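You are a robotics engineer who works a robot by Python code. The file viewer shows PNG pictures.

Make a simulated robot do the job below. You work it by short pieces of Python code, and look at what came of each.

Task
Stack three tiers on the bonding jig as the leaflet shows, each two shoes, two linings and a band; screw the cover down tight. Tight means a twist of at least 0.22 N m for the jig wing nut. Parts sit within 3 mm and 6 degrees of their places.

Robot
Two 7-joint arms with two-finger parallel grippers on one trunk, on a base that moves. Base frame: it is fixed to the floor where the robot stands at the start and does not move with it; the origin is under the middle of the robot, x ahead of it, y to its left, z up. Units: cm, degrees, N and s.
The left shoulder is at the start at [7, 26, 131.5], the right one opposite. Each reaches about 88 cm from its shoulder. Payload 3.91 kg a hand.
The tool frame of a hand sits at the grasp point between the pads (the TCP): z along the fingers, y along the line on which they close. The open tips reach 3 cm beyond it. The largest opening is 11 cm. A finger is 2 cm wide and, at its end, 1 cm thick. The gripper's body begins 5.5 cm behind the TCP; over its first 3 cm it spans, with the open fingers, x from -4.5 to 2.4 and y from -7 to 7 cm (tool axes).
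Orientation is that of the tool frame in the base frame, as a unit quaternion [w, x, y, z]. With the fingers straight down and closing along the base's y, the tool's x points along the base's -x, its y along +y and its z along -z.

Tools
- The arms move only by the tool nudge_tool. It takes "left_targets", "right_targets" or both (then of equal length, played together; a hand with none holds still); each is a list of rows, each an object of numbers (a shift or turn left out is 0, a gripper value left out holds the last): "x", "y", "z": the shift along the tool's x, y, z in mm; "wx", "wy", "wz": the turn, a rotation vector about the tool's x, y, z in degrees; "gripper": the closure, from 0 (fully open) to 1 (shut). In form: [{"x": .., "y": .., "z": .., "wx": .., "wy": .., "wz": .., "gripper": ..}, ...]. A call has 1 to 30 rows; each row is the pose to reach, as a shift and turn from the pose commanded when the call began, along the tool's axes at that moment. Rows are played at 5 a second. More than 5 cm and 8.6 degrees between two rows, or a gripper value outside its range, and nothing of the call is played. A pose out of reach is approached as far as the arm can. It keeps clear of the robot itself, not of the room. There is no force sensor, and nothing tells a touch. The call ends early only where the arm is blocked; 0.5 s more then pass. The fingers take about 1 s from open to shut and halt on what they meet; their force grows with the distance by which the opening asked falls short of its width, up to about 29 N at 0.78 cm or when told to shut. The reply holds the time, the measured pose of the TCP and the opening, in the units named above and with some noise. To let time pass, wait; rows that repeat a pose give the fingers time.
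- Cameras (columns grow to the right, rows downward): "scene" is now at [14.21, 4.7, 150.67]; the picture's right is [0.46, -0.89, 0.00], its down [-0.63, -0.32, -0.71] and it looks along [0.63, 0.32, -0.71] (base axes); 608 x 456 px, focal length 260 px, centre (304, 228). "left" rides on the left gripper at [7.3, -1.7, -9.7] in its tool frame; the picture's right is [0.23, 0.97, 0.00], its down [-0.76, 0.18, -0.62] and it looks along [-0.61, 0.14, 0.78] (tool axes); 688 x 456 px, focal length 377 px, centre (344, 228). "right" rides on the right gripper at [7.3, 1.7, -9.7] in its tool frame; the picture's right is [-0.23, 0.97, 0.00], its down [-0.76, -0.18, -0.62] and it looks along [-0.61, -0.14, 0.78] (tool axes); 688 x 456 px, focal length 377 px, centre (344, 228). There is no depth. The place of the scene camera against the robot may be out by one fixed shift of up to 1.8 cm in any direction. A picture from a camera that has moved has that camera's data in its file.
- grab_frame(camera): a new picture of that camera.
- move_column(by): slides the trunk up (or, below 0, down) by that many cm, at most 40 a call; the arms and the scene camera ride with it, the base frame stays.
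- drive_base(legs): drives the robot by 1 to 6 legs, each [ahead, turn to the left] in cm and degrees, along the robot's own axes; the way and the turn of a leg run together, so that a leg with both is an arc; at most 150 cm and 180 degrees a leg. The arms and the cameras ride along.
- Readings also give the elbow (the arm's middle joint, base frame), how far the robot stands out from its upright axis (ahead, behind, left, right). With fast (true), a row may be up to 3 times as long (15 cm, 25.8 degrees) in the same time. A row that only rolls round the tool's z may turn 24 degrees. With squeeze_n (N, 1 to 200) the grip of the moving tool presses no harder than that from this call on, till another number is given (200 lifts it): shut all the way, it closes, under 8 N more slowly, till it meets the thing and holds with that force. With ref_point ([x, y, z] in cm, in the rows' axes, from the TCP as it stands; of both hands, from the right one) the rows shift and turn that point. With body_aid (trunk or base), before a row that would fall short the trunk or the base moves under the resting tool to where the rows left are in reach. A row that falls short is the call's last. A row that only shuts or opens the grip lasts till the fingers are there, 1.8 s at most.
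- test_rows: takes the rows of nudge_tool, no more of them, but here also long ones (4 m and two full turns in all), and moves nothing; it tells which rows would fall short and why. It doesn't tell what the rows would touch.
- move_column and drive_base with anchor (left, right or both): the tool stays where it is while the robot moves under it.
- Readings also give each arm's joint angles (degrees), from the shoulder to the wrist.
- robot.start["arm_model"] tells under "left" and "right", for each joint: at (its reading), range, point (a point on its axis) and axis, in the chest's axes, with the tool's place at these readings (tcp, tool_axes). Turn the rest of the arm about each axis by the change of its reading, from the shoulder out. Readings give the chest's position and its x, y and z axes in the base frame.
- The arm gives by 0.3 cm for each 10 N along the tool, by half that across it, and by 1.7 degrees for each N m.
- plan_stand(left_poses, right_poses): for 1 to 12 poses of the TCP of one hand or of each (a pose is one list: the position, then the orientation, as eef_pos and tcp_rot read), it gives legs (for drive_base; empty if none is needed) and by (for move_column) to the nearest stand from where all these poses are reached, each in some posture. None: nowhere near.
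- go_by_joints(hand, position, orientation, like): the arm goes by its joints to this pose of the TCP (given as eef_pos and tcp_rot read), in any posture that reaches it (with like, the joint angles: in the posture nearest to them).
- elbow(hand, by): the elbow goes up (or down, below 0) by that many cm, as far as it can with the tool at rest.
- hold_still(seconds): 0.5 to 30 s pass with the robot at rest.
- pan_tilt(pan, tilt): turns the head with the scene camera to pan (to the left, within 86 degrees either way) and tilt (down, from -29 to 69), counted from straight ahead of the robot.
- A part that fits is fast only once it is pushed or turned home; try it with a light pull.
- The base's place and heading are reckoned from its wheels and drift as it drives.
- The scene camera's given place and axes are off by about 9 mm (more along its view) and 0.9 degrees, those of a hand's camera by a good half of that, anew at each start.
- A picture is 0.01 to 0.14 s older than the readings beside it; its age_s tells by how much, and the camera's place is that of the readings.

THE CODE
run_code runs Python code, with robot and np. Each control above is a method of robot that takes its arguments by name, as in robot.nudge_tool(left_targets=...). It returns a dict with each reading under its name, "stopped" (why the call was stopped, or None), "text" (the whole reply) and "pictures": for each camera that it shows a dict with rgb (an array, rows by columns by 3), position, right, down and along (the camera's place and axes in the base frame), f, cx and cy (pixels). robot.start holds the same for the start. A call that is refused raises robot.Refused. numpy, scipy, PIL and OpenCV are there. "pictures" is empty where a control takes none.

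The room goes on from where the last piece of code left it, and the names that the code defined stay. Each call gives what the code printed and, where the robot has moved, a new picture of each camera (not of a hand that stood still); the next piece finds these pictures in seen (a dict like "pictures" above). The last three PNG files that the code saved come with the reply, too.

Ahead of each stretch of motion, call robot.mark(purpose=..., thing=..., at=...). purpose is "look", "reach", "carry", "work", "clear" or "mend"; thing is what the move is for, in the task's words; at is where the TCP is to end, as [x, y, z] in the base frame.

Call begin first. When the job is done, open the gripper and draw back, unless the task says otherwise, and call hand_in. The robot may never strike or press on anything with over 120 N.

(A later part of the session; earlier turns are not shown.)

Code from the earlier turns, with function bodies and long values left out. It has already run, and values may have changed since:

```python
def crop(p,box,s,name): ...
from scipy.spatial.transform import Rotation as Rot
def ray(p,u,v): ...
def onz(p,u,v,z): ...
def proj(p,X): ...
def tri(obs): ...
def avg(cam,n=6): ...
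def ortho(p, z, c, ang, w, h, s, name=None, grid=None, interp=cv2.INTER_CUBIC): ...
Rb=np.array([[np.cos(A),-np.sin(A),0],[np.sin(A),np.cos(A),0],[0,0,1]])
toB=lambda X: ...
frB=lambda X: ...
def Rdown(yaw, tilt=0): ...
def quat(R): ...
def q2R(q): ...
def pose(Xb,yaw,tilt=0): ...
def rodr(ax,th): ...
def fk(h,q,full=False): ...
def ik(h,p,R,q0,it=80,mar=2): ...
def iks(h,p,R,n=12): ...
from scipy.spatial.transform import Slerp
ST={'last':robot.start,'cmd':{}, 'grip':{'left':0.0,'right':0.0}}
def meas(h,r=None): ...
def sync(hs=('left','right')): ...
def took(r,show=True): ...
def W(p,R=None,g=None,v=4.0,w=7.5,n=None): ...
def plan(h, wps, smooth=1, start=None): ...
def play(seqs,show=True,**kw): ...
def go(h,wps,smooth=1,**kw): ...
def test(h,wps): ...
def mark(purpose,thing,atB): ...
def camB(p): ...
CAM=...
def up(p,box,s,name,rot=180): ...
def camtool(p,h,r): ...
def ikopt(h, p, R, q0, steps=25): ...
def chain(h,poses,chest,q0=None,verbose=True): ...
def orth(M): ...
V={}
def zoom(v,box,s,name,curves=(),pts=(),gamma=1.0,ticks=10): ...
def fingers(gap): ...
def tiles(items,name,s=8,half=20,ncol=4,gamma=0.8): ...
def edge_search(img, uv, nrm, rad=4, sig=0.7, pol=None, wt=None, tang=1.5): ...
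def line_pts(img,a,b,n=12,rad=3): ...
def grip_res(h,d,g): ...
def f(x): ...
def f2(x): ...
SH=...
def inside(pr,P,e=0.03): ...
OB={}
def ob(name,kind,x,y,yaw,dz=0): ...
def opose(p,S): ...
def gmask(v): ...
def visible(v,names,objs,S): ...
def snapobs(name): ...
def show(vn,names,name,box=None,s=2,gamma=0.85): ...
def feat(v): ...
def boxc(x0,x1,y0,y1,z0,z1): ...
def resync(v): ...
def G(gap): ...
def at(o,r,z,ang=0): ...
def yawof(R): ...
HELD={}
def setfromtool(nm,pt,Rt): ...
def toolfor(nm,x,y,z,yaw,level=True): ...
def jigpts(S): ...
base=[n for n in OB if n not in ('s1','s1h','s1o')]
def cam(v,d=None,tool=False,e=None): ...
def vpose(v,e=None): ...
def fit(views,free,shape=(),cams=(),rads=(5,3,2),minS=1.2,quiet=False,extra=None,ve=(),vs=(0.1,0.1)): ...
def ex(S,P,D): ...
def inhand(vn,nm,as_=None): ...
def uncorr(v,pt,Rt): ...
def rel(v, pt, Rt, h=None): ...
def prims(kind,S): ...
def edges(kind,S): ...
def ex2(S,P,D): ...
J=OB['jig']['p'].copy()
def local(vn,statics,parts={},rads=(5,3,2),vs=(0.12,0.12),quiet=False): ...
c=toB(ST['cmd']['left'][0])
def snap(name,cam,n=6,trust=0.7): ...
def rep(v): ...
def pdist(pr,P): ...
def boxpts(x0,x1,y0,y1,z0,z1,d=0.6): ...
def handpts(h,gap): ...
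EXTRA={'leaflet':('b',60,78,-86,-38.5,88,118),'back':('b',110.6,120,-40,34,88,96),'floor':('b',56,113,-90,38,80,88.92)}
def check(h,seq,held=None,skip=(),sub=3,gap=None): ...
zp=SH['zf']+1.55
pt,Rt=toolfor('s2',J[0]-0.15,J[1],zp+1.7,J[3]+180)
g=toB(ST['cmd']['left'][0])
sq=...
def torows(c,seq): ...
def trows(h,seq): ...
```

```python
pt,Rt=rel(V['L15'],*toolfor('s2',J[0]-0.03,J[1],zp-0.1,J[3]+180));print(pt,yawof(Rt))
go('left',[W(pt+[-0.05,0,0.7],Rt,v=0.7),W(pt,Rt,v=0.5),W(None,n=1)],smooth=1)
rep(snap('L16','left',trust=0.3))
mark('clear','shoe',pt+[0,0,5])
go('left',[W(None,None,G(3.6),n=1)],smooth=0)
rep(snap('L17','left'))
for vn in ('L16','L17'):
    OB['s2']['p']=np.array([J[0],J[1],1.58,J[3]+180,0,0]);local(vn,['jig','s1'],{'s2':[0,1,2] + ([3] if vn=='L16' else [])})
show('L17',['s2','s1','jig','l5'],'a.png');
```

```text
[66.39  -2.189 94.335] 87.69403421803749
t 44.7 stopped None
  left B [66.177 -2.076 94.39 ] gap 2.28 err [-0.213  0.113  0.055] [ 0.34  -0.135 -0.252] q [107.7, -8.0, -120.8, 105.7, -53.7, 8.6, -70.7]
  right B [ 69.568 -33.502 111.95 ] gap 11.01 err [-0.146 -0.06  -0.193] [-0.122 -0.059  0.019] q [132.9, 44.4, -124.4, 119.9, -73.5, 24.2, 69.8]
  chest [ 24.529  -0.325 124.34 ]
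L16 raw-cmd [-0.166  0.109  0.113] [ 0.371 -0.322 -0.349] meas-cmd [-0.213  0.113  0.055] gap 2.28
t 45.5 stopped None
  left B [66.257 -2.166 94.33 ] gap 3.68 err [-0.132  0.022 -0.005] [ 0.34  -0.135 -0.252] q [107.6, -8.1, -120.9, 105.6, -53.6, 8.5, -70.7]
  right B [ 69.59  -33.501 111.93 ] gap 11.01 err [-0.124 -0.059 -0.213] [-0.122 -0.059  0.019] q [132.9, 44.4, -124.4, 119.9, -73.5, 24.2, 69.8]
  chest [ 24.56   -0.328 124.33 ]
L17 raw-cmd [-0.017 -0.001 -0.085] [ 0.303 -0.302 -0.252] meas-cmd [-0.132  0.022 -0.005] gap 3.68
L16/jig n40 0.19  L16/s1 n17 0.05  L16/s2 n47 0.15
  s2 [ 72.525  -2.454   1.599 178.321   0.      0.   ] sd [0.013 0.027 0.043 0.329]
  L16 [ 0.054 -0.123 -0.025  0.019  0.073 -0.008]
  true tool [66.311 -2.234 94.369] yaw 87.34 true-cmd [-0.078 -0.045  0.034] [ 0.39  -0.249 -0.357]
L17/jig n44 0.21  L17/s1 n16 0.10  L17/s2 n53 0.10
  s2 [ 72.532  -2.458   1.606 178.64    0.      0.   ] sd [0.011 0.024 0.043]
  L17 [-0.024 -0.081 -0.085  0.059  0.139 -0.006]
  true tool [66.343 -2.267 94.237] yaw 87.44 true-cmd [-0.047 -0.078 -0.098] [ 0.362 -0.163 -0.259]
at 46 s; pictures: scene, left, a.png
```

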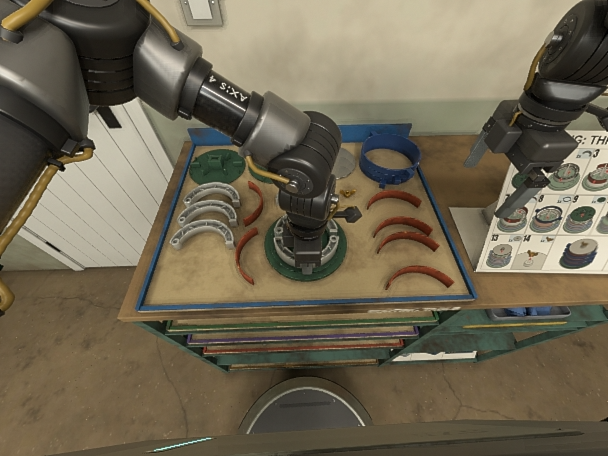

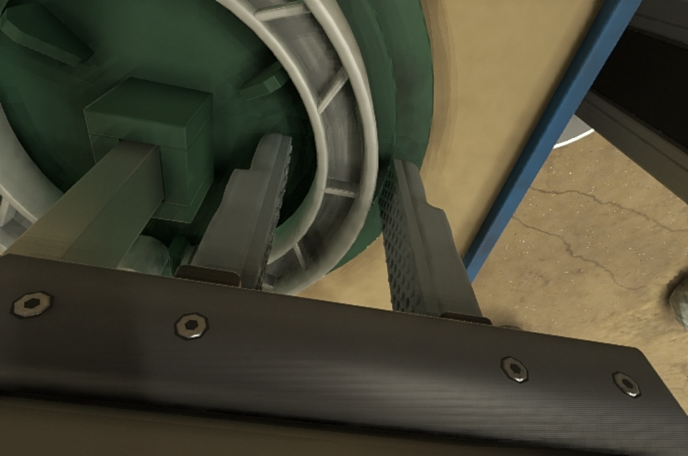

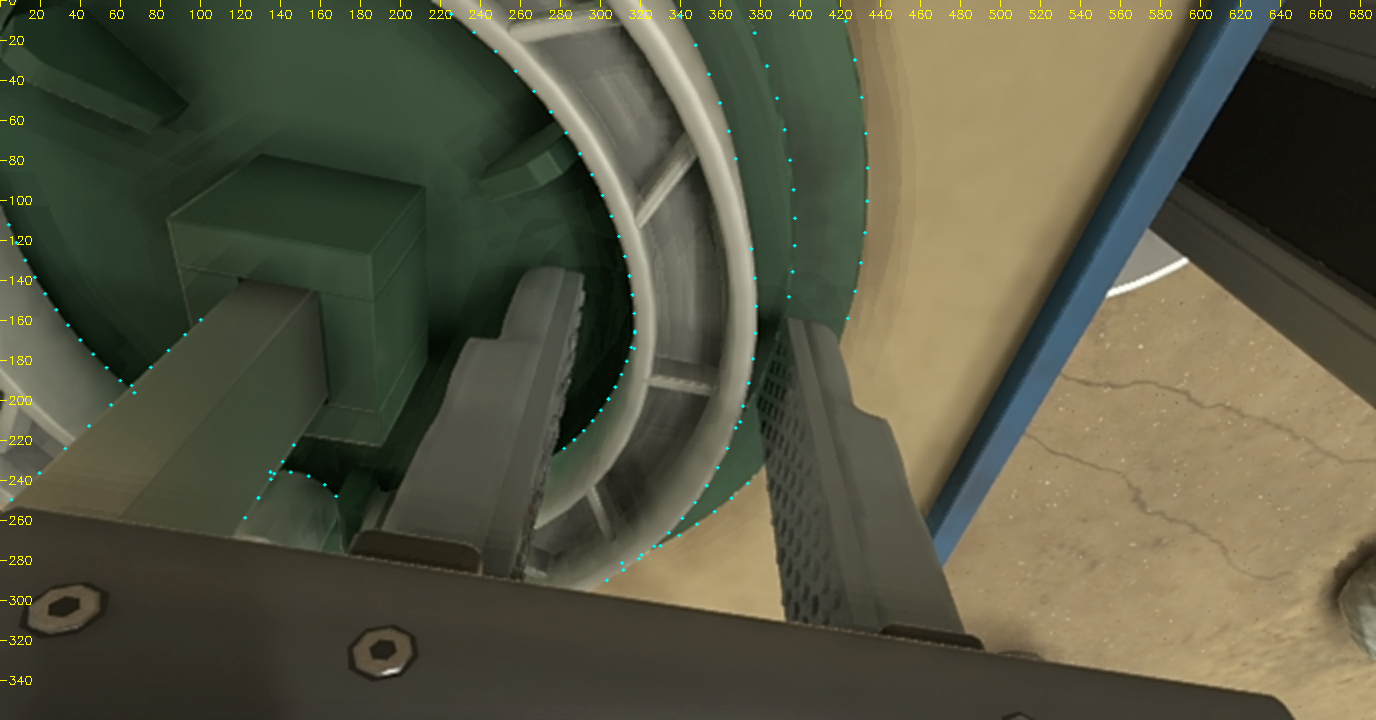

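```python
SH['pH']=1.55
OB['s2']['p'][2]=1.58;OB['s1']['p'][2]=1.58
zoom(V['R4'],(0,65,200,285),6,'a.png',gamma=0.6);zoom(V['S4'],(350,120,430,195),14,'b.png',gamma=0.6)
for a,b in (((155,175),(383,186)),((104,123),(411,171))): print(tri([(cam(V['R4']),*a),(cam(V['S4']),*b)]))
ortho(cam(V['R4']),94.0,(100,-29),0,26,26,40,'c.png',grid=1);
```

```text
(array([ 90.737, -25.64 ,  88.71 ]), [array([ 0.285, -0.235]), array([-0.03, -0.12])])
(array([ 90.143, -32.306,  93.205]), [array([-9.775,  8.155]), array([0.984, 3.46 ])])
at 46 s; pictures: a.png, b.png, c.png
```

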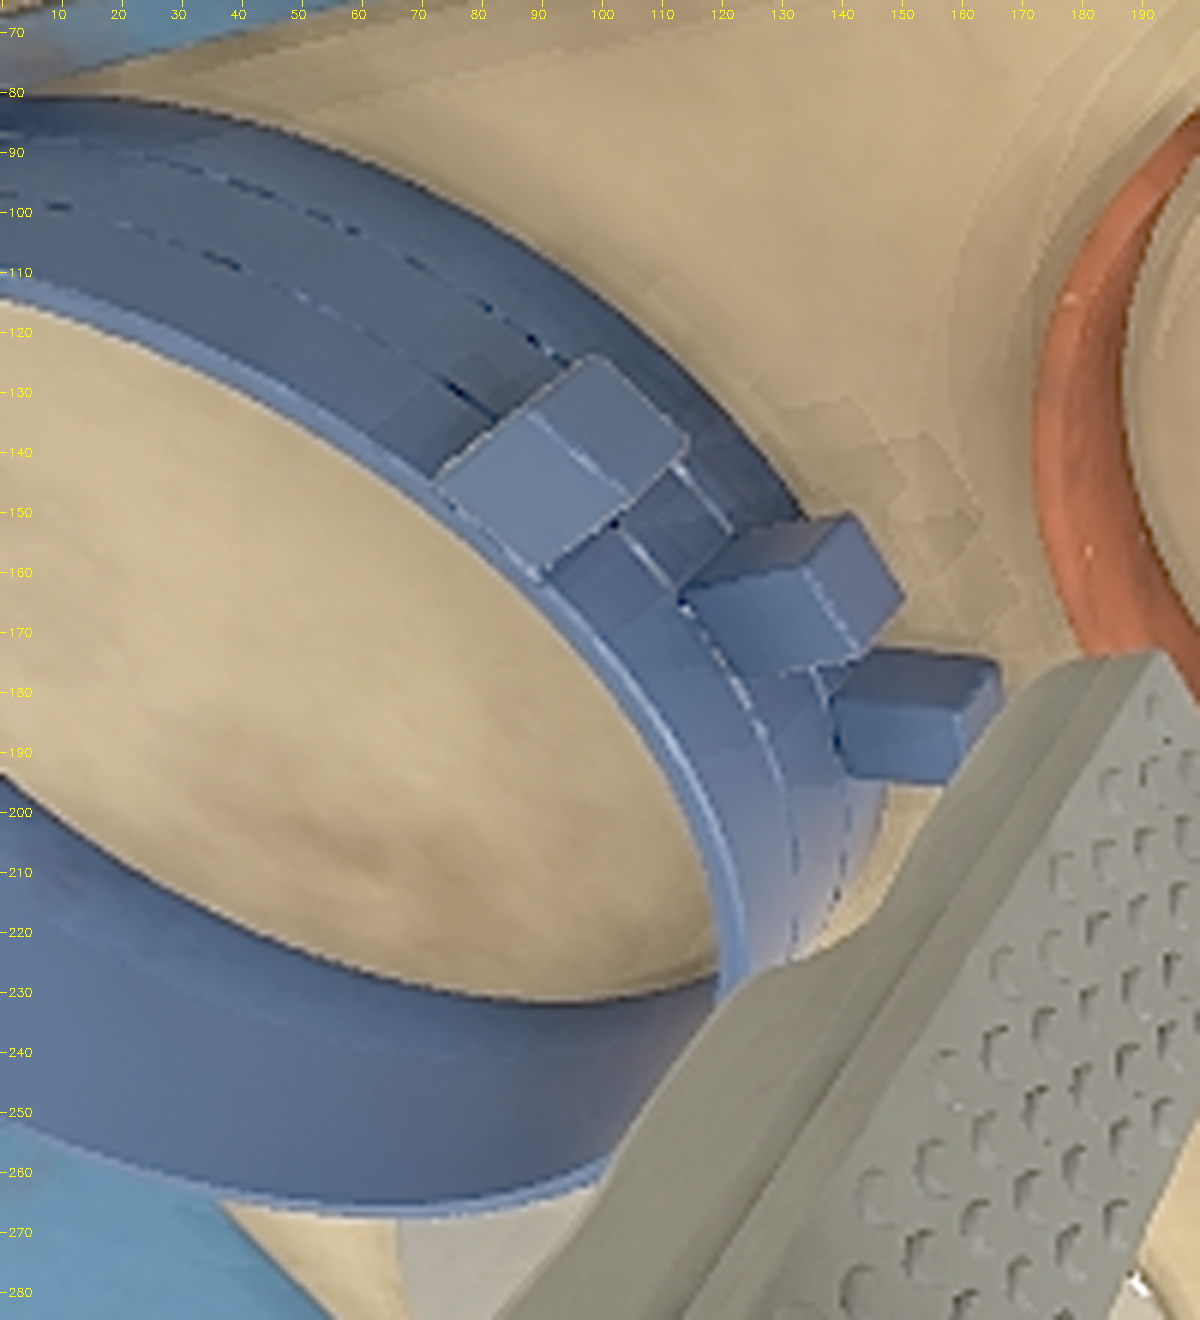

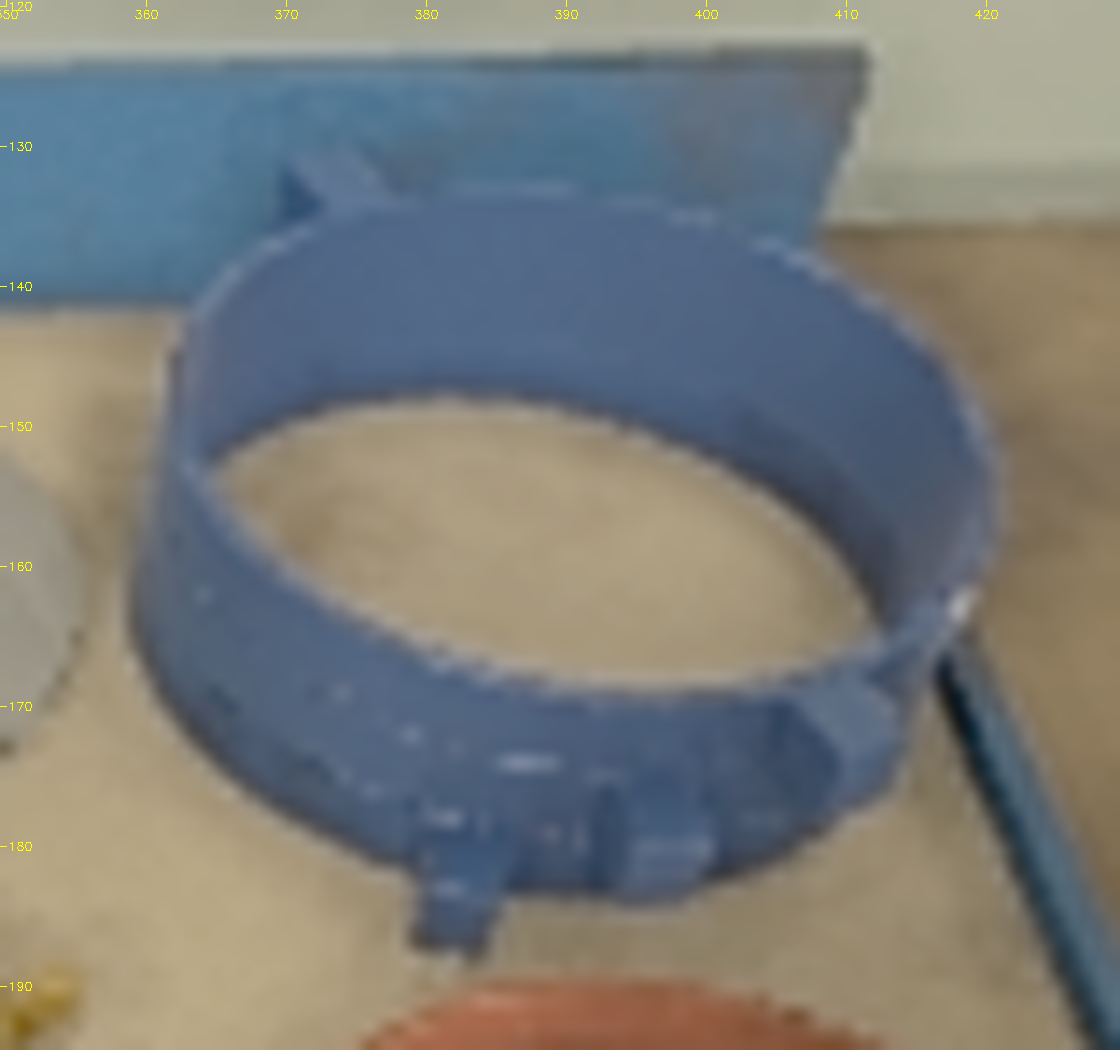

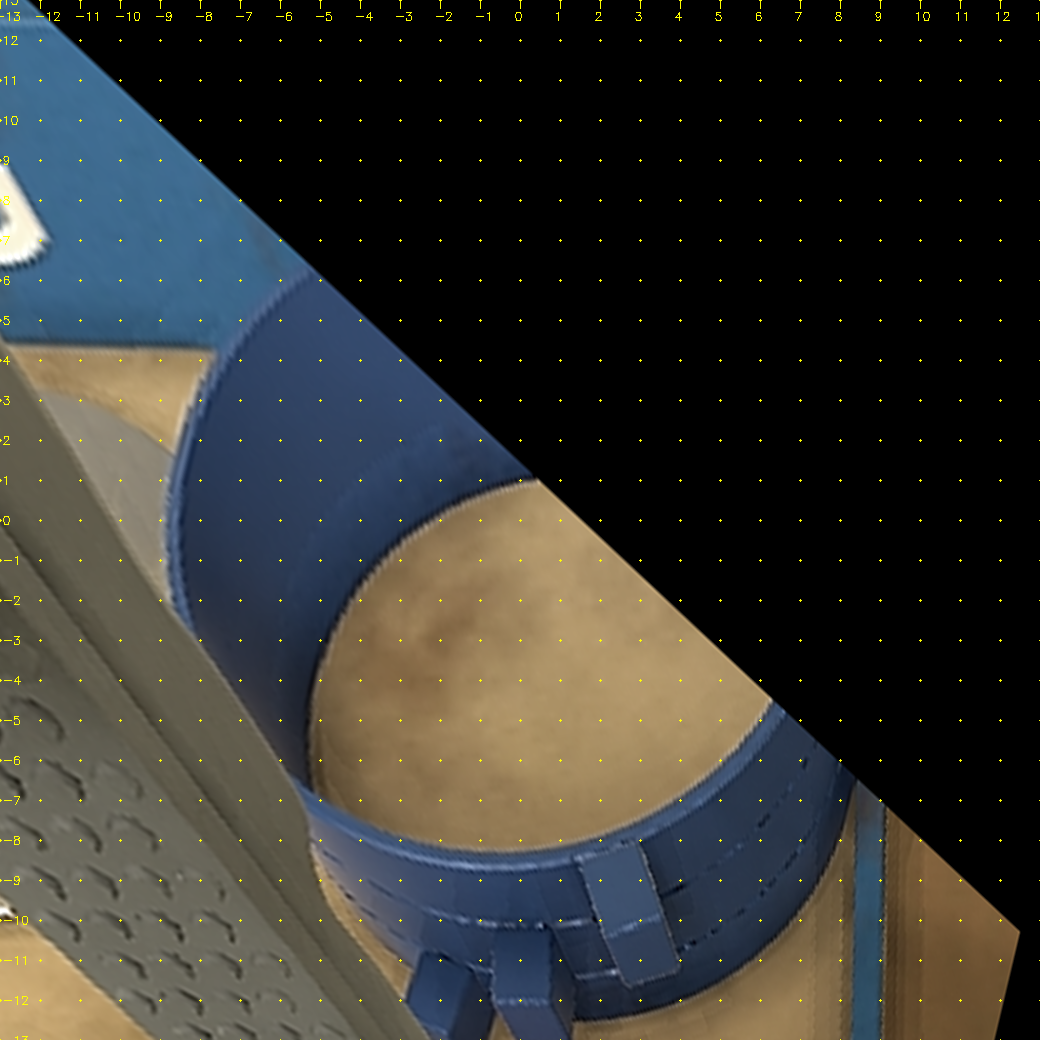

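```python
SH.update(bRi=8.0,bRo=8.4,bH=1.7,gR=10.3,gW=0.75)
for i,a in enumerate((161,179.5,198)): ob('b%d'%(3-i),'band',100.2,-28.6,a-90,dz=i*1.7)
bands=['b1','b2','b3']
for vn in ('S4','R4'): V[vn]['has']=[n for n in base]+bands
def exb(S,P,D): return np.r_[(P['b1'][2]-2*S['bH'])/0.01,(P['b2'][2]-S['bH'])/0.01,(P['b1'][:2]-P['b2'][:2])/0.03,(P['b3'][:2]-P['b2'][:2])/0.03]
fit({'S4':bands,'R4':bands},{'b1':[0,1,2,3],'b2':[0,1,2,3],'b3':[0,1,3]},['bRi','bRo','bH','gR','gW'],rads=(8,5,3,2),extra=exb)
show('R4',bands,'a.png',(0,65,200,285),5);show('S4',bands,'b.png',(350,120,430,195),10);
```

```text
S4/b1 n154 0.30  S4/b2 n63 0.40  S4/b3 n93 0.25  R4/b1 n75 0.20  R4/b2 n44 0.58  R4/b3 n54 0.26
  b1 [ 99.411 -28.603   3.529 108.447   0.      0.   ] sd [0.036 0.02  0.027 0.167]
  b2 [ 99.429 -28.596   1.763  88.854   0.      0.   ] sd [0.033 0.023 0.016 0.213]
  b3 [ 99.468 -28.583   0.     68.938   0.      0.   ] sd [0.03  0.023 0.272]
  {'bRi': (7.9, 0.02), 'bRo': (8.37, 0.02), 'bH': (1.76, 0.01), 'gR': (10.28, 0.04), 'gW': (0.75, 0.02)}
at 46 s; pictures: a.png, b.png
```

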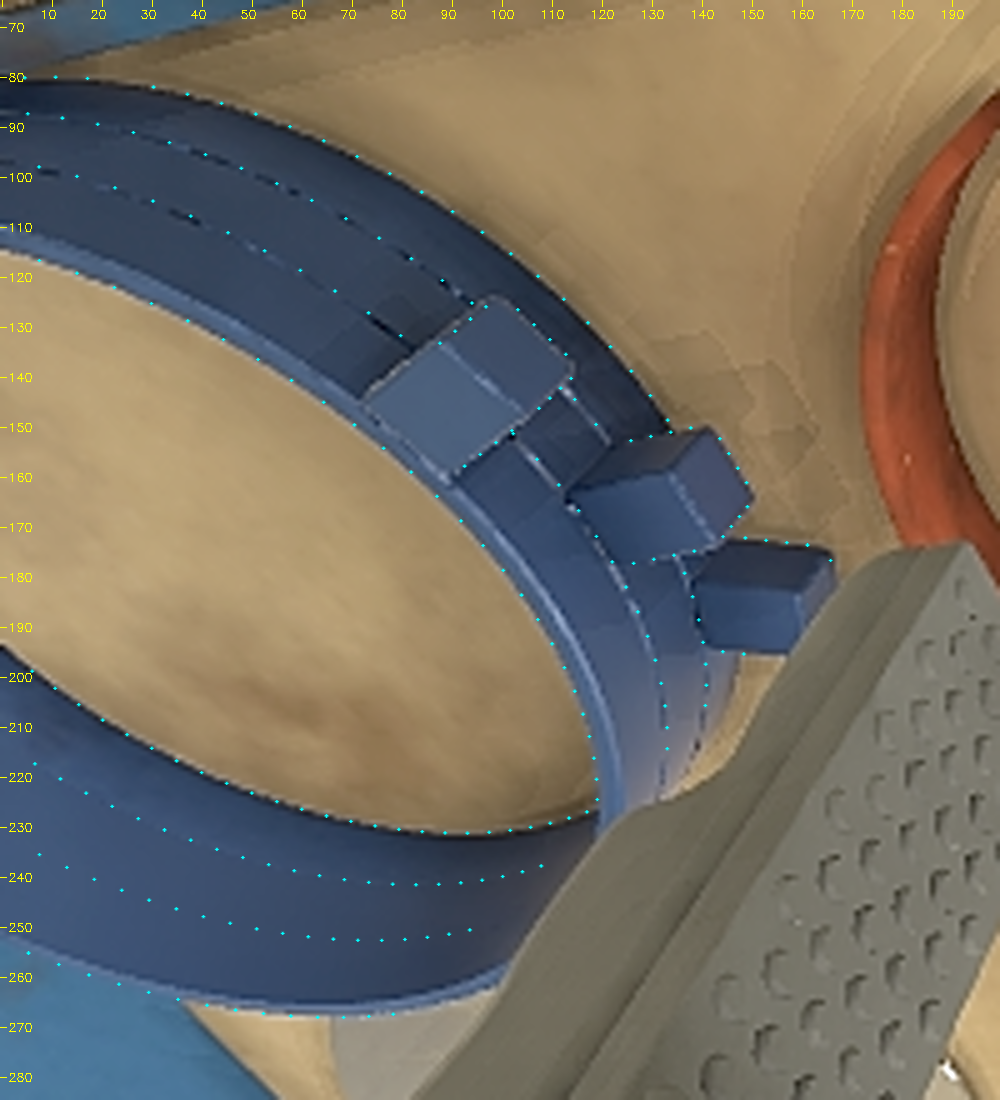

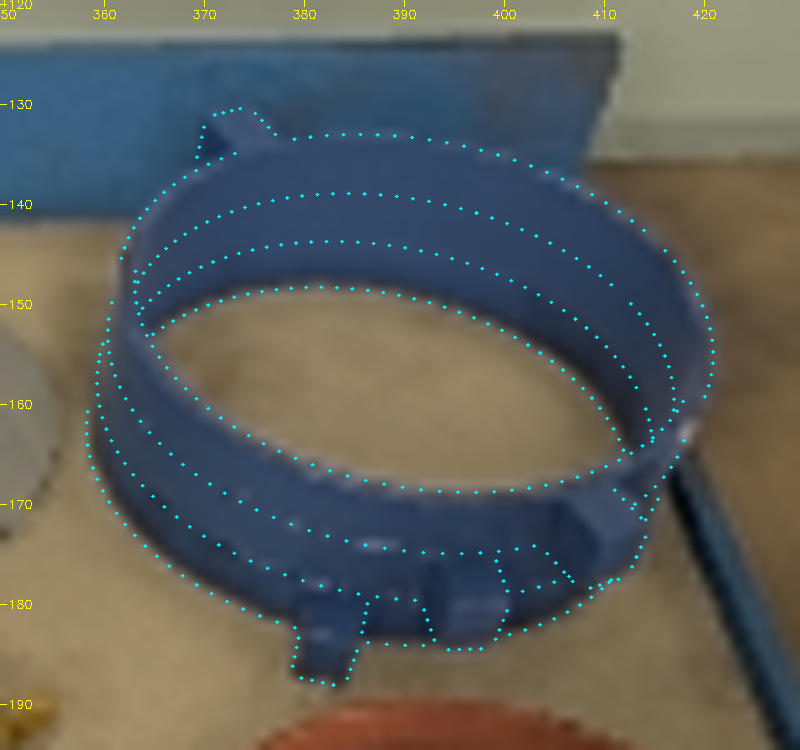

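```python
rL=(SH['lRi']+SH['lRo'])/2;zl=SH['zf']+SH['lH']-0.7+3
c=toB(ST['cmd']['left'][0])
gl=at('l5',rL,zl);gr=at('l4',rL,zl)
sl=plan('left',[W(c+[0,0,4.5],None,v=2),W([66.5,7,99.5],Rdown(-240),G(2.4),w=8.3),W(gl+[0,0,3],Rdown(-181.45),w=8.3),W(gl,v=1),W(None,n=0.5)],smooth=2)
sr=plan('right',[W(gr+[-1,0,5],Rdown(88.7),G(2.0),v=2.4),W(gr+[0,0,2.5],v=1.5),W(gr,v=1),W(None,n=0.5)],smooth=2)
check('left',sl);check('right',sr);trows('left',sl);trows('right',sr)
```

```text
rows 19 body-jigpost 0.45@3; fing-s2 0.59@1; fing-l5 0.93@17; fing-jig 1.03@1
rows 16 cam-leaflet -2.47@5; fing-l4 0.74@16; fing-b2 1.02@16; fing-b3 1.32@16
every row is in reach
every row is in reach
at 46 s; pictures: scene
```

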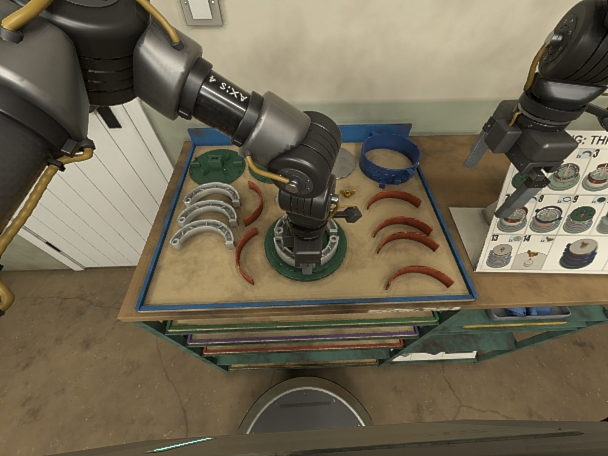

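```python
cS=cam(V['S4']);print(onz(cS,477,271,89.3),onz(cS,449,207,88.3))
sl=plan('left',[W(c+[0,0,5.5],None,v=2),W([66,7,100],Rdown(-245),G(2.4),w=8.3),W(gl+[0,0,3],Rdown(-181.45),w=8.3),W(gl,v=1),W(None,n=0.5)],smooth=2)
sr=plan('right',[W([74,-25.5,110.5],Rdown(88.7),G(7),v=2.5),W(gr+[-1,0,5],Rdown(88.7),G(2.0),v=2.5),W(gr+[0,0,2.5],v=1.5),W(gr,v=1),W(None,n=0.5)],smooth=2)
check('left',sl);check('right',sr)
def armclear(h,seq):
    q=np.array(ST['last'][h+'_joint angles']);ch=toB(ST['last']['chest position']);best=99
    for p,R,g in seq[::2]+seq[-1:]:
        q,e,m=ikopt(h,toB(p)-ch,Rb.T@R,q,2);P=fk(h,q,True)[2]+ch
        Q=np.vstack([np.linspace(P[1],P[3],8),np.linspace(P[3],P[4],8),P[5:]])
        L=np.array([[61+15*s,y,89.5+26.7*s] for s in np.linspace(0,1,12) for y in np.linspace(-39.5,-82,18)])
        best=min(best,np.linalg.norm(Q[:,None]-L[None],axis=2).min())
    print('arm axis to leaflet',round(best,1),'q',q.round(0),'margin',round(m))
armclear('right',sr)
```

```text
[ 62.852 -39.855  89.3  ] [ 82.251 -41.655  88.3  ]
rows 20 body-jigpost 0.46@1; fing-s2 0.59@1; fing-l5 0.93@18; fing-jig 1.02@1
rows 17 fing-l4 0.74@17; cam-leaflet 0.88@4; fing-b2 1.02@17; fing-b3 1.32@17
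arm axis to leaflet 11.9 q [ 101.   22. -125.   75.  -63.   18.   56.] margin 21
at 46 s; pictures: none, as the robot has not moved
```

```python
mark('reach','lining',gr)
n=max(len(sl),len(sr));pad=lambda s,n:s+[s[-1]]*(n-len(s));shut=lambda s,g=1.0:s+[(s[-1][0],s[-1][1],g)]
play({'left':shut(pad(sl,n)),'right':shut(pad(sr,n))})
rep(snap('L18','left'));rep(snap('R18','right'));snap('S18','scene')
local('L18',['jig','s2','s1'],{'l5':[0,1,3]});inhand('L18','l5')
local('R18',['l3','l2','b1','b2','b3'],{'l4':[0,1,3]});inhand('R18','l4')
show('L18',['l5','jig','s1','s2','s3'],'a.png');show('R18',['l4','l3','l2']+bands,'b.png');
```

```text
t 50.4 stopped None
  left B [69.686 13.427 93.83 ] gap 0.36 err [ 0.027  0.107 -0.053] [ 0.     0.    -0.065] q [104.8, 16.2, -121.8, 115.2, -59.4, 1.8, 4.3]
  right B [ 86.093 -26.06   93.71 ] gap 0.38 err [-0.199  0.047 -0.173] [-0.219  0.132  0.142] q [101.2, 20.6, -126.2, 74.9, -61.4, 18.0, 56.4]
  chest [ 24.568  -0.31  124.36 ]
L18 raw-cmd [ 0.051  0.067 -0.175] [0.133 0.01  0.016] meas-cmd [ 0.027  0.107 -0.053] gap 0.36
R18 raw-cmd [-0.054  0.018 -0.118] [-0.201  0.007  0.093] meas-cmd [-0.199  0.047 -0.173] gap 0.38
L18/jig n60 0.33  L18/s2 n69 0.16  L18/s1 n11 0.35  L18/l5 n36 0.07
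  l5 [69.481  5.603  0.    89.21   0.     0.   ] sd [0.021 0.018 0.245]
  L18 [ 0.062 -0.154 -0.015  0.036  0.072  0.044]
  true tool [69.732 13.192 93.834] yaw 178.61 true-cmd [ 0.073 -0.128 -0.049] [0.169 0.081 0.061]
in hand l5 [-0.06   7.607  4.896]
R18/l3 n58 0.25  R18/b1 n51 0.27  R18/b2 n29 0.65  R18/b3 n40 0.38  R18/l4 n33 0.08
  l4 [ 78.52  -25.879   0.     -1.58    0.      0.   ] sd [0.012 0.019 0.205]
  R18 [-0.143  0.015 -0.176 -0.04   0.028  0.018]
  true tool [ 86.111 -26.083  93.663] yaw 88.81 true-cmd [-0.181  0.025 -0.219] [-0.24   0.035  0.111]
in hand l4 [-0.067  7.591  4.751]
at 50 s; pictures: scene, right, left, a.png, b.png
```

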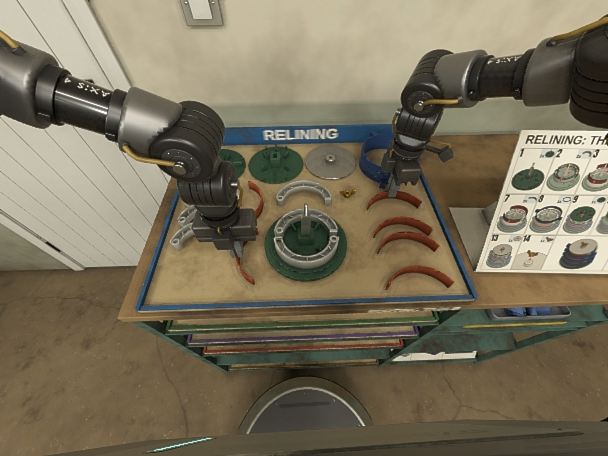

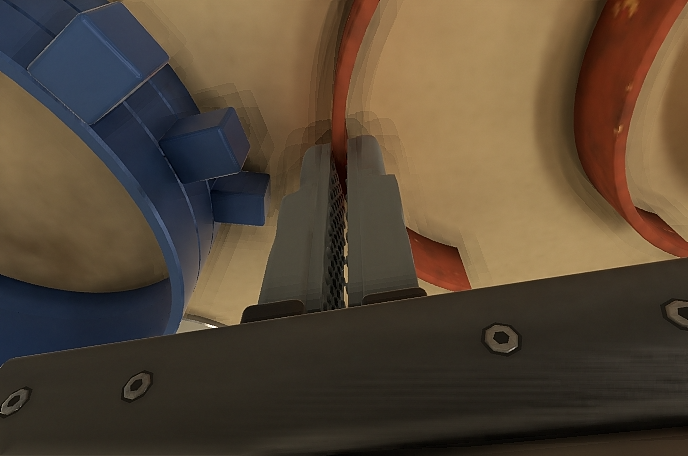

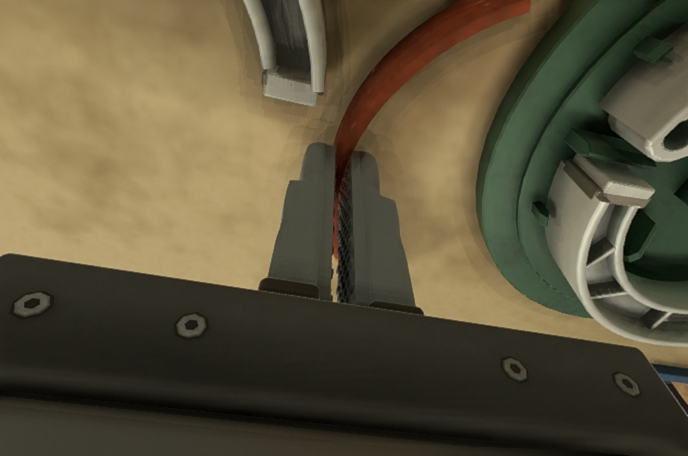

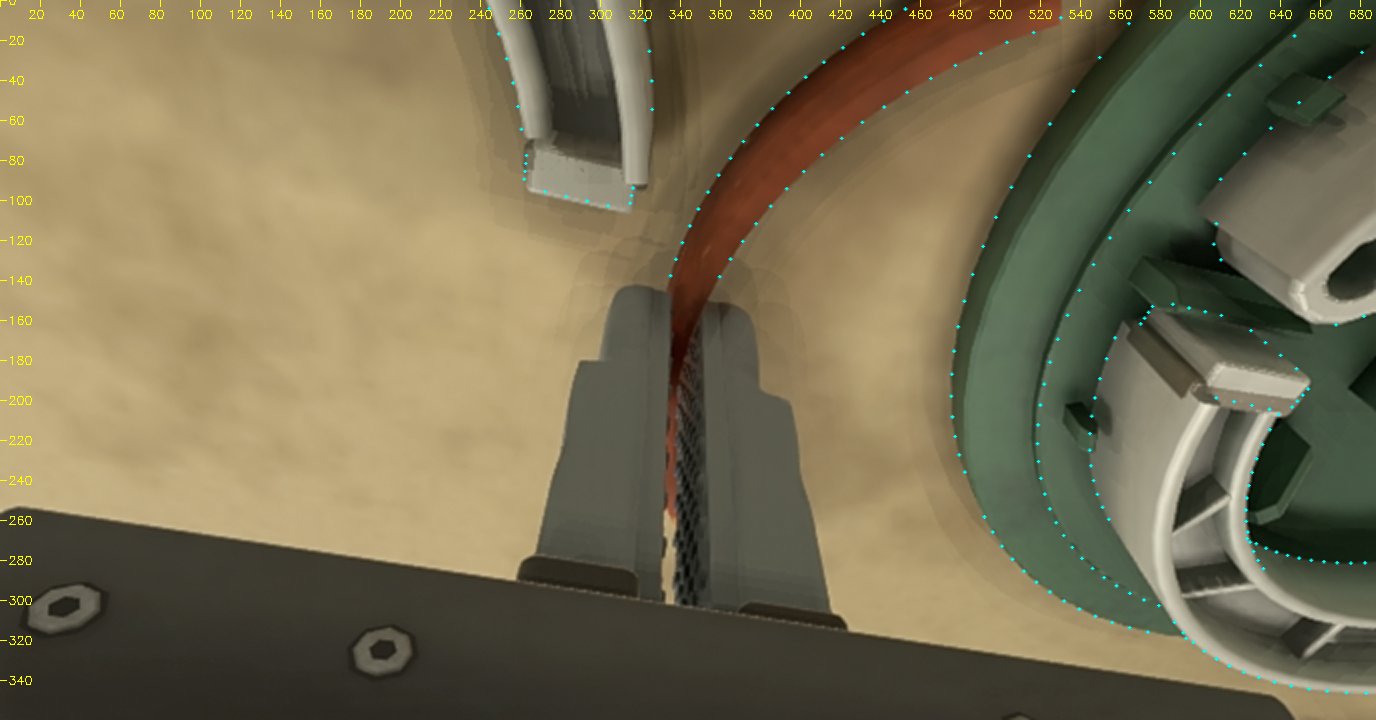

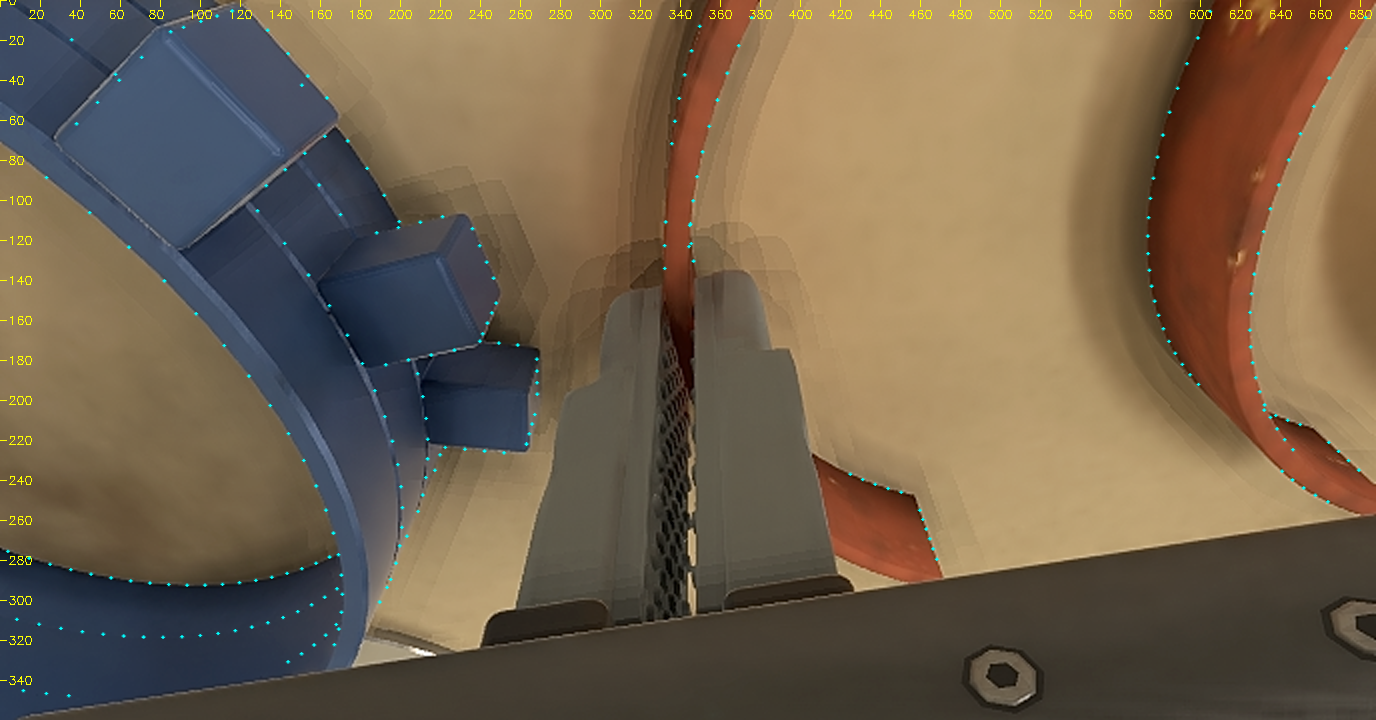

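```python
def relabel(h,d): ST['cmd'][h]=(ST['cmd'][h][0]+frB(d),ST['cmd'][h][1])
relabel('right',[-0.14,0.02,-0.2])
V['R18']['has']=[n for n in OB]
fit({'S4':bands,'R4':bands,'R18':bands+['l3','l4']},{'b1':[0,1,2,3],'b2':[0,1,2,3],'b3':[0,1,3]},['bRi','bRo','bH','gR','gW'],rads=(3,2),extra=exb,ve=['R18'])
def lintarget(nm,side,dx,ztip,ctr=None):
    # tool pose with the lining's centre dx outward of the jig's centre and the fingertips at ztip
    ctr=J if ctr is None else ctr;yaw=J[3]+side;a=np.radians(yaw)
    pt,Rt=toolfor(nm,ctr[0]+dx*np.cos(a),ctr[1]+dx*np.sin(a),0,yaw);pt[2]=ztip+3;return pt,Rt
ztop=SH['zf']+1.58+2.77
pt,Rt=lintarget('l4',0,0.5,ztop+0.6,[72.6,-2.41]);print(pt,yawof(Rt))
c=toB(ST['cmd']['right'][0])
sq=plan('right',[W(c+[-0.5,0,3],None,v=1.5),W([83,-18,99.2],Rt,v=3.5),W([81.3,pt[1]-0.3,99.2],v=3.5),W(pt,Rt,v=1),W(None,n=1)],smooth=2)
check('right',sq,'l4');assert trows('right',sq)
mark('carry','lining',pt-[0.45,0,0.45])
play({'right':sq})
rep(snap('R19','right'));setfromtool('l4',*vpose(V['R19']))
local('R19',['jig','s1','s2','s6']);setfromtool('l4',*vpose(V['R19']));print(OB['l4']['p'])
show('R19',['l4','s2','s1','jig','s6'],'a.png');
```

```text
S4/b1 n155 0.30  S4/b2 n64 0.38  S4/b3 n93 0.26  R4/b1 n76 0.27  R4/b2 n45 0.53  R4/b3 n54 0.20  R18/b1 n53 0.21  R18/b2 n30 0.37  R18/b3 n41 0.26  R18/l3 n58 0.26  R18/l4 n33 0.07
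  b1 [ 99.401 -28.601   3.545 108.64    0.      0.   ] sd [0.025 0.017 0.02  0.094]
  b2 [ 99.409 -28.596   1.769  88.78    0.      0.   ] sd [0.024 0.02  0.014 0.131]
  b3 [ 99.446 -28.581   0.     69.198   0.      0.   ] sd [0.021 0.017 0.17 ]
  {'bRi': (7.91, 0.01), 'bRo': (8.35, 0.01), 'bH': (1.77, 0.01), 'gR': (10.28, 0.02), 'gW': (0.77, 0.01)}
  R18 [-0.145  0.012 -0.173 -0.027  0.011  0.012]
[80.691 -2.597 96.866] 89.03134415082955
rows 15 held-floor 0.11@1; held-s1 0.27@14; fing-s1 0.63@15
every row is in reach
t 53.7 stopped None
  left B [69.69  13.436 93.83 ] gap 0.39 err [ 0.031  0.116 -0.053] [ 0.     0.    -0.065] q [104.8, 16.2, -121.8, 115.2, -59.4, 1.7, 4.2]
  right B [80.663 -2.56  96.79 ] gap 0.38 err [-0.029  0.037 -0.076] [ 0.021  0.097 -0.189] q [102.0, -3.0, -116.4, 75.4, -66.9, 18.2, 80.2]
  chest [ 24.514  -0.406 124.47 ]
R19 raw-cmd [ 0.126 -0.066  0.143] [-0.047  0.105 -0.188] meas-cmd [-0.029  0.037 -0.076] gap 0.38
R19/jig n34 0.25  R19/s1 n58 0.26  R19/s2 n31 0.50  R19/s6 n85 0.11
  R19 [-0.133 -0.091 -0.112 -0.041 -0.083 -0.157]
  true tool [80.573 -2.692 96.764] yaw 88.69 true-cmd [-0.118 -0.095 -0.102] [-0.088  0.022 -0.345]
[72.981 -2.479  3.103 -1.705 -0.088  0.022]
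at 54 s; pictures: scene, right, a.png
```

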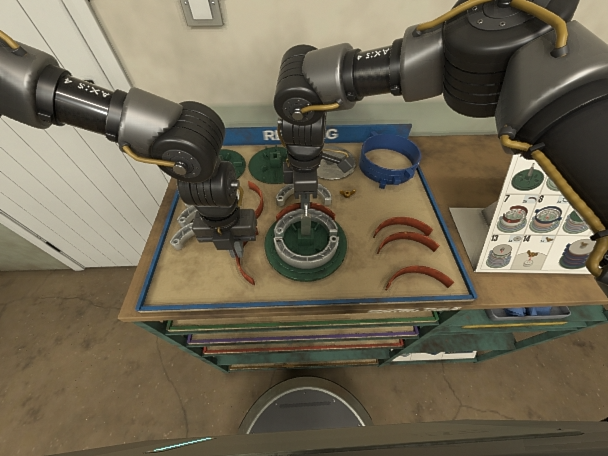

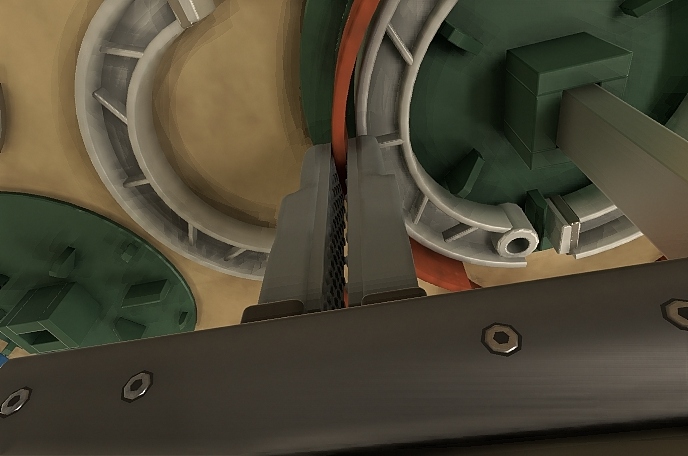

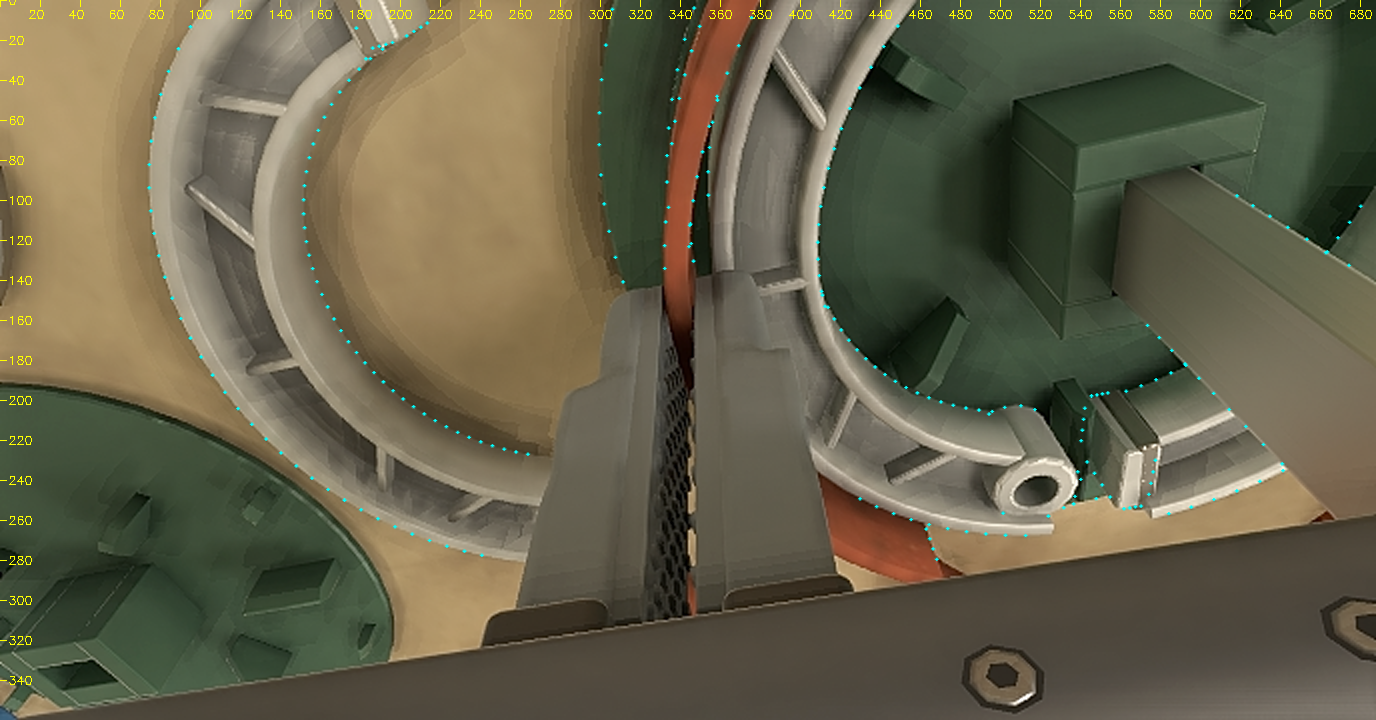

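```python
pt,Rt=rel(V['R19'],*lintarget('l4',0,-0.03,ztop+0.12,[72.56,-2.41]));print(pt,yawof(Rt))
go('right',[W(pt+[0.25,0,0.05],Rt,n=1),W(pt,Rt,n=1.5),W(None,n=0.5)],smooth=0)
rep(snap('R20','right'))
mark('clear','lining',pt)
go('right',[W(None,None,G(1.0),n=1),W(None,n=1)],smooth=0)
rep(snap('R21','right'));snap('S21','scene')
setfromtool('l4',*vpose(V['R20']));local('R20',['jig','s2','s6'],{'s1':[0,1,3]});setfromtool('l4',*vpose(V['R20']));print(OB['l4']['p'])
OB['l4']['p'][2]=1.56;OB['l4']['p'][4:]=0
local('R21',['jig','s2','s6'],{'s1':[0,1,3],'l4':[0,1,3]})
show('R21',['l4','s2','s1','jig','s6'],'a.png');
```

```text
[80.24  -2.489 96.488] 89.37650482118659
t 54.5 stopped None
  left B [69.681 13.44  93.83 ] gap 0.39 err [ 0.022  0.12  -0.053] [ 0.     0.    -0.065] q [104.8, 16.2, -121.8, 115.2, -59.4, 1.7, 4.2]
  right B [80.373 -2.497 96.53 ] gap 0.38 err [ 0.133 -0.008  0.042] [-0.102 -0.039 -0.121] q [101.7, -3.0, -116.2, 76.2, -66.7, 17.5, 80.5]
  chest [ 24.505  -0.402 124.47 ]
R20 raw-cmd [0.12  0.055 0.275] [-0.067 -0.047 -0.116] meas-cmd [ 0.133 -0.008  0.042] gap 0.38
t 55.5 stopped None
  left B [69.645 13.434 93.84 ] gap 0.39 err [-0.014  0.114 -0.043] [ 0.     0.    -0.065] q [104.8, 16.2, -121.8, 115.2, -59.4, 1.7, 4.2]
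  right B [80.154 -2.497 96.47 ] gap 0.99 err [-0.086 -0.008 -0.018] [-0.005  0.023 -0.121] q [101.7, -2.9, -116.1, 76.5, -66.7, 17.4, 80.7]
  chest [ 24.47   -0.408 124.47 ]
R21 raw-cmd [0.012 0.019 0.192] [-0.077  0.026 -0.093] meas-cmd [-0.086 -0.008 -0.018] gap 0.99
R20/jig n37 0.27  R20/s2 n34 0.43  R20/s6 n87 0.11  R20/s1 n54 0.15
  s1 [72.678 -2.444  1.58  -1.889  0.     0.   ] sd [0.011 0.013 0.284]
  R20 [-0.025 -0.051 -0.092 -0.041 -0.002 -0.111]
  true tool [80.253 -2.533 96.443] yaw 89.15 true-cmd [ 0.013 -0.044 -0.045] [-0.108 -0.05  -0.227]
[72.667 -2.376  2.77  -1.242 -0.02  -0.071]
R21/jig n38 0.25  R21/s2 n33 0.19  R21/s6 n85 0.12  R21/s1 n57 0.12  R21/l4 n27 0.21
  s1 [72.644 -2.406  1.58  -1.798  0.     0.   ] sd [0.011 0.014 0.281]
  l4 [72.684 -2.361  1.56  -0.961  0.     0.   ] sd [0.015 0.029 0.253]
  R21 [-0.164 -0.017 -0.078  0.018 -0.019 -0.056]
  true tool [80.065 -2.505 96.436] yaw 89.23 true-cmd [-0.175 -0.015 -0.052] [-0.06   0.007 -0.149]
at 56 s; pictures: scene, right, a.png
```

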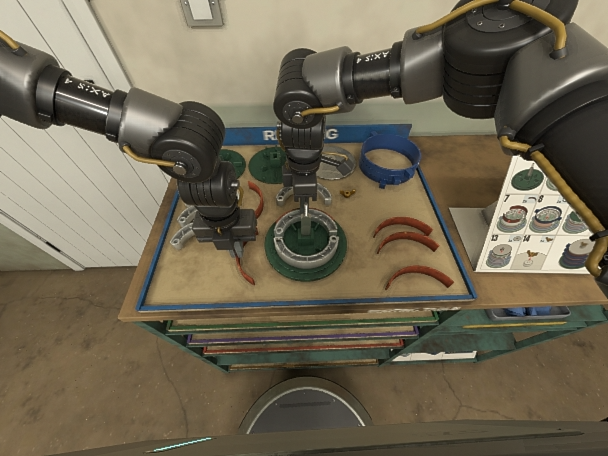

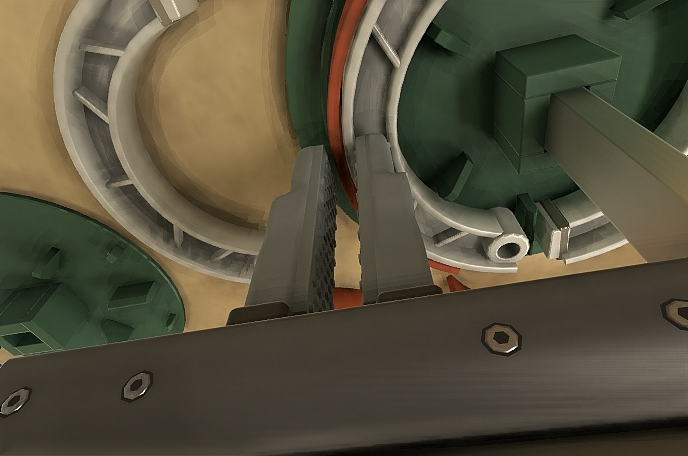

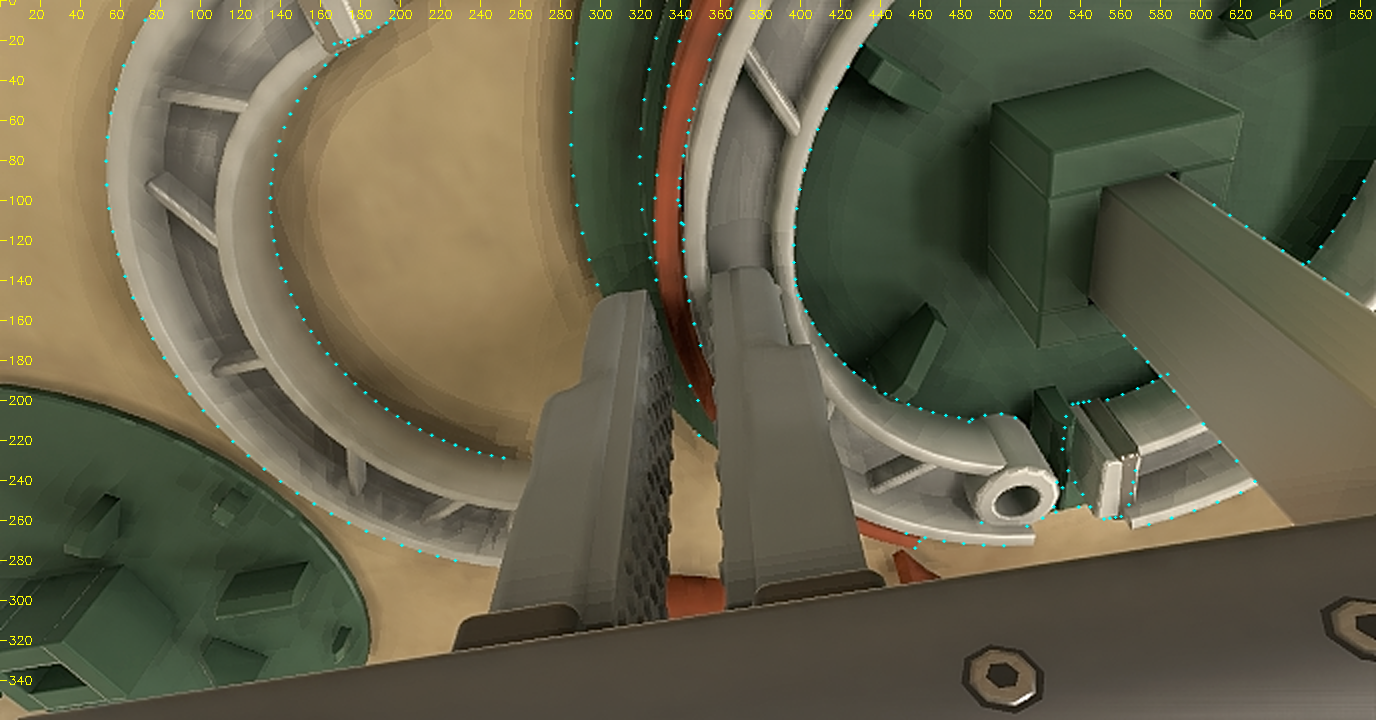

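```python
v=V['R21'];pt,Rt=rel(v,at(np.array([72.6,-2.41,0,J[3]]),6.46,ztop-1.7+3),Rdown(90+J[3]));print(pt)
c=toB(ST['cmd']['right'][0])
sq=plan('right',[W([pt[0]+0.3,pt[1],c[2]+0.15],Rt,G(4.0),n=2),W([pt[0],pt[1],c[2]],n=0.7),W(pt,v=0.9)],smooth=0.6)
check('right',sq)
mark('work','lining',pt)
play({'right':shut(sq)})
rep(snap('R22','right'))
local('R22',['jig','s2','s6'],{'s1':[0,1,3],'l4':[0,1,3]})
show('R22',['l4','s2','s1','jig','s6'],'a.png');zoom(V['R22'],(270,0,400,160),7,'b.png',gamma=0.7);
```

```text
[79.233 -2.548 94.617]
rows 6 fing-s1 0.29@1; fing-l4 0.47@1; body-jigpost 0.99@6; fing-jig 1.15@6
t 62.2 stopped None
  left B [69.672 13.444 93.84 ] gap 0.39 err [ 0.013  0.124 -0.043] [ 0.     0.    -0.065] q [104.8, 16.2, -121.8, 115.2, -59.4, 1.7, 4.2]
  right B [79.27  -2.443 94.55 ] gap 2.63 err [ 0.036  0.105 -0.067] [-0.217  0.044 -0.042] q [99.5, -2.3, -116.0, 78.4, -66.1, 14.5, 82.4]
  chest [ 24.491  -0.385 124.47 ]
R22 raw-cmd [ 0.162 -0.048  0.107] [-0.234  0.102 -0.055] meas-cmd [ 0.036  0.105 -0.067] gap 2.63
R22/jig n35 0.18  R22/s2 n16 0.30  R22/s6 n77 0.12  R22/s1 n24 0.84  R22/l4 n26 0.94
  s1 [72.585 -2.794  1.58  -5.827  0.     0.   ] sd [0.015 0.03  0.424]
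  l4 [72.509 -2.78   1.56  -0.883  0.     0.   ] sd [0.016 0.024 3.333]
  R22 [-0.076 -0.086 -0.161 -0.02  -0.021 -0.087]
  true tool [79.187 -2.626 94.463] yaw 88.65 true-cmd [-0.047 -0.078 -0.155] [-0.254  0.081 -0.143]
at 65 s; pictures: scene, right, a.png, b.png
```

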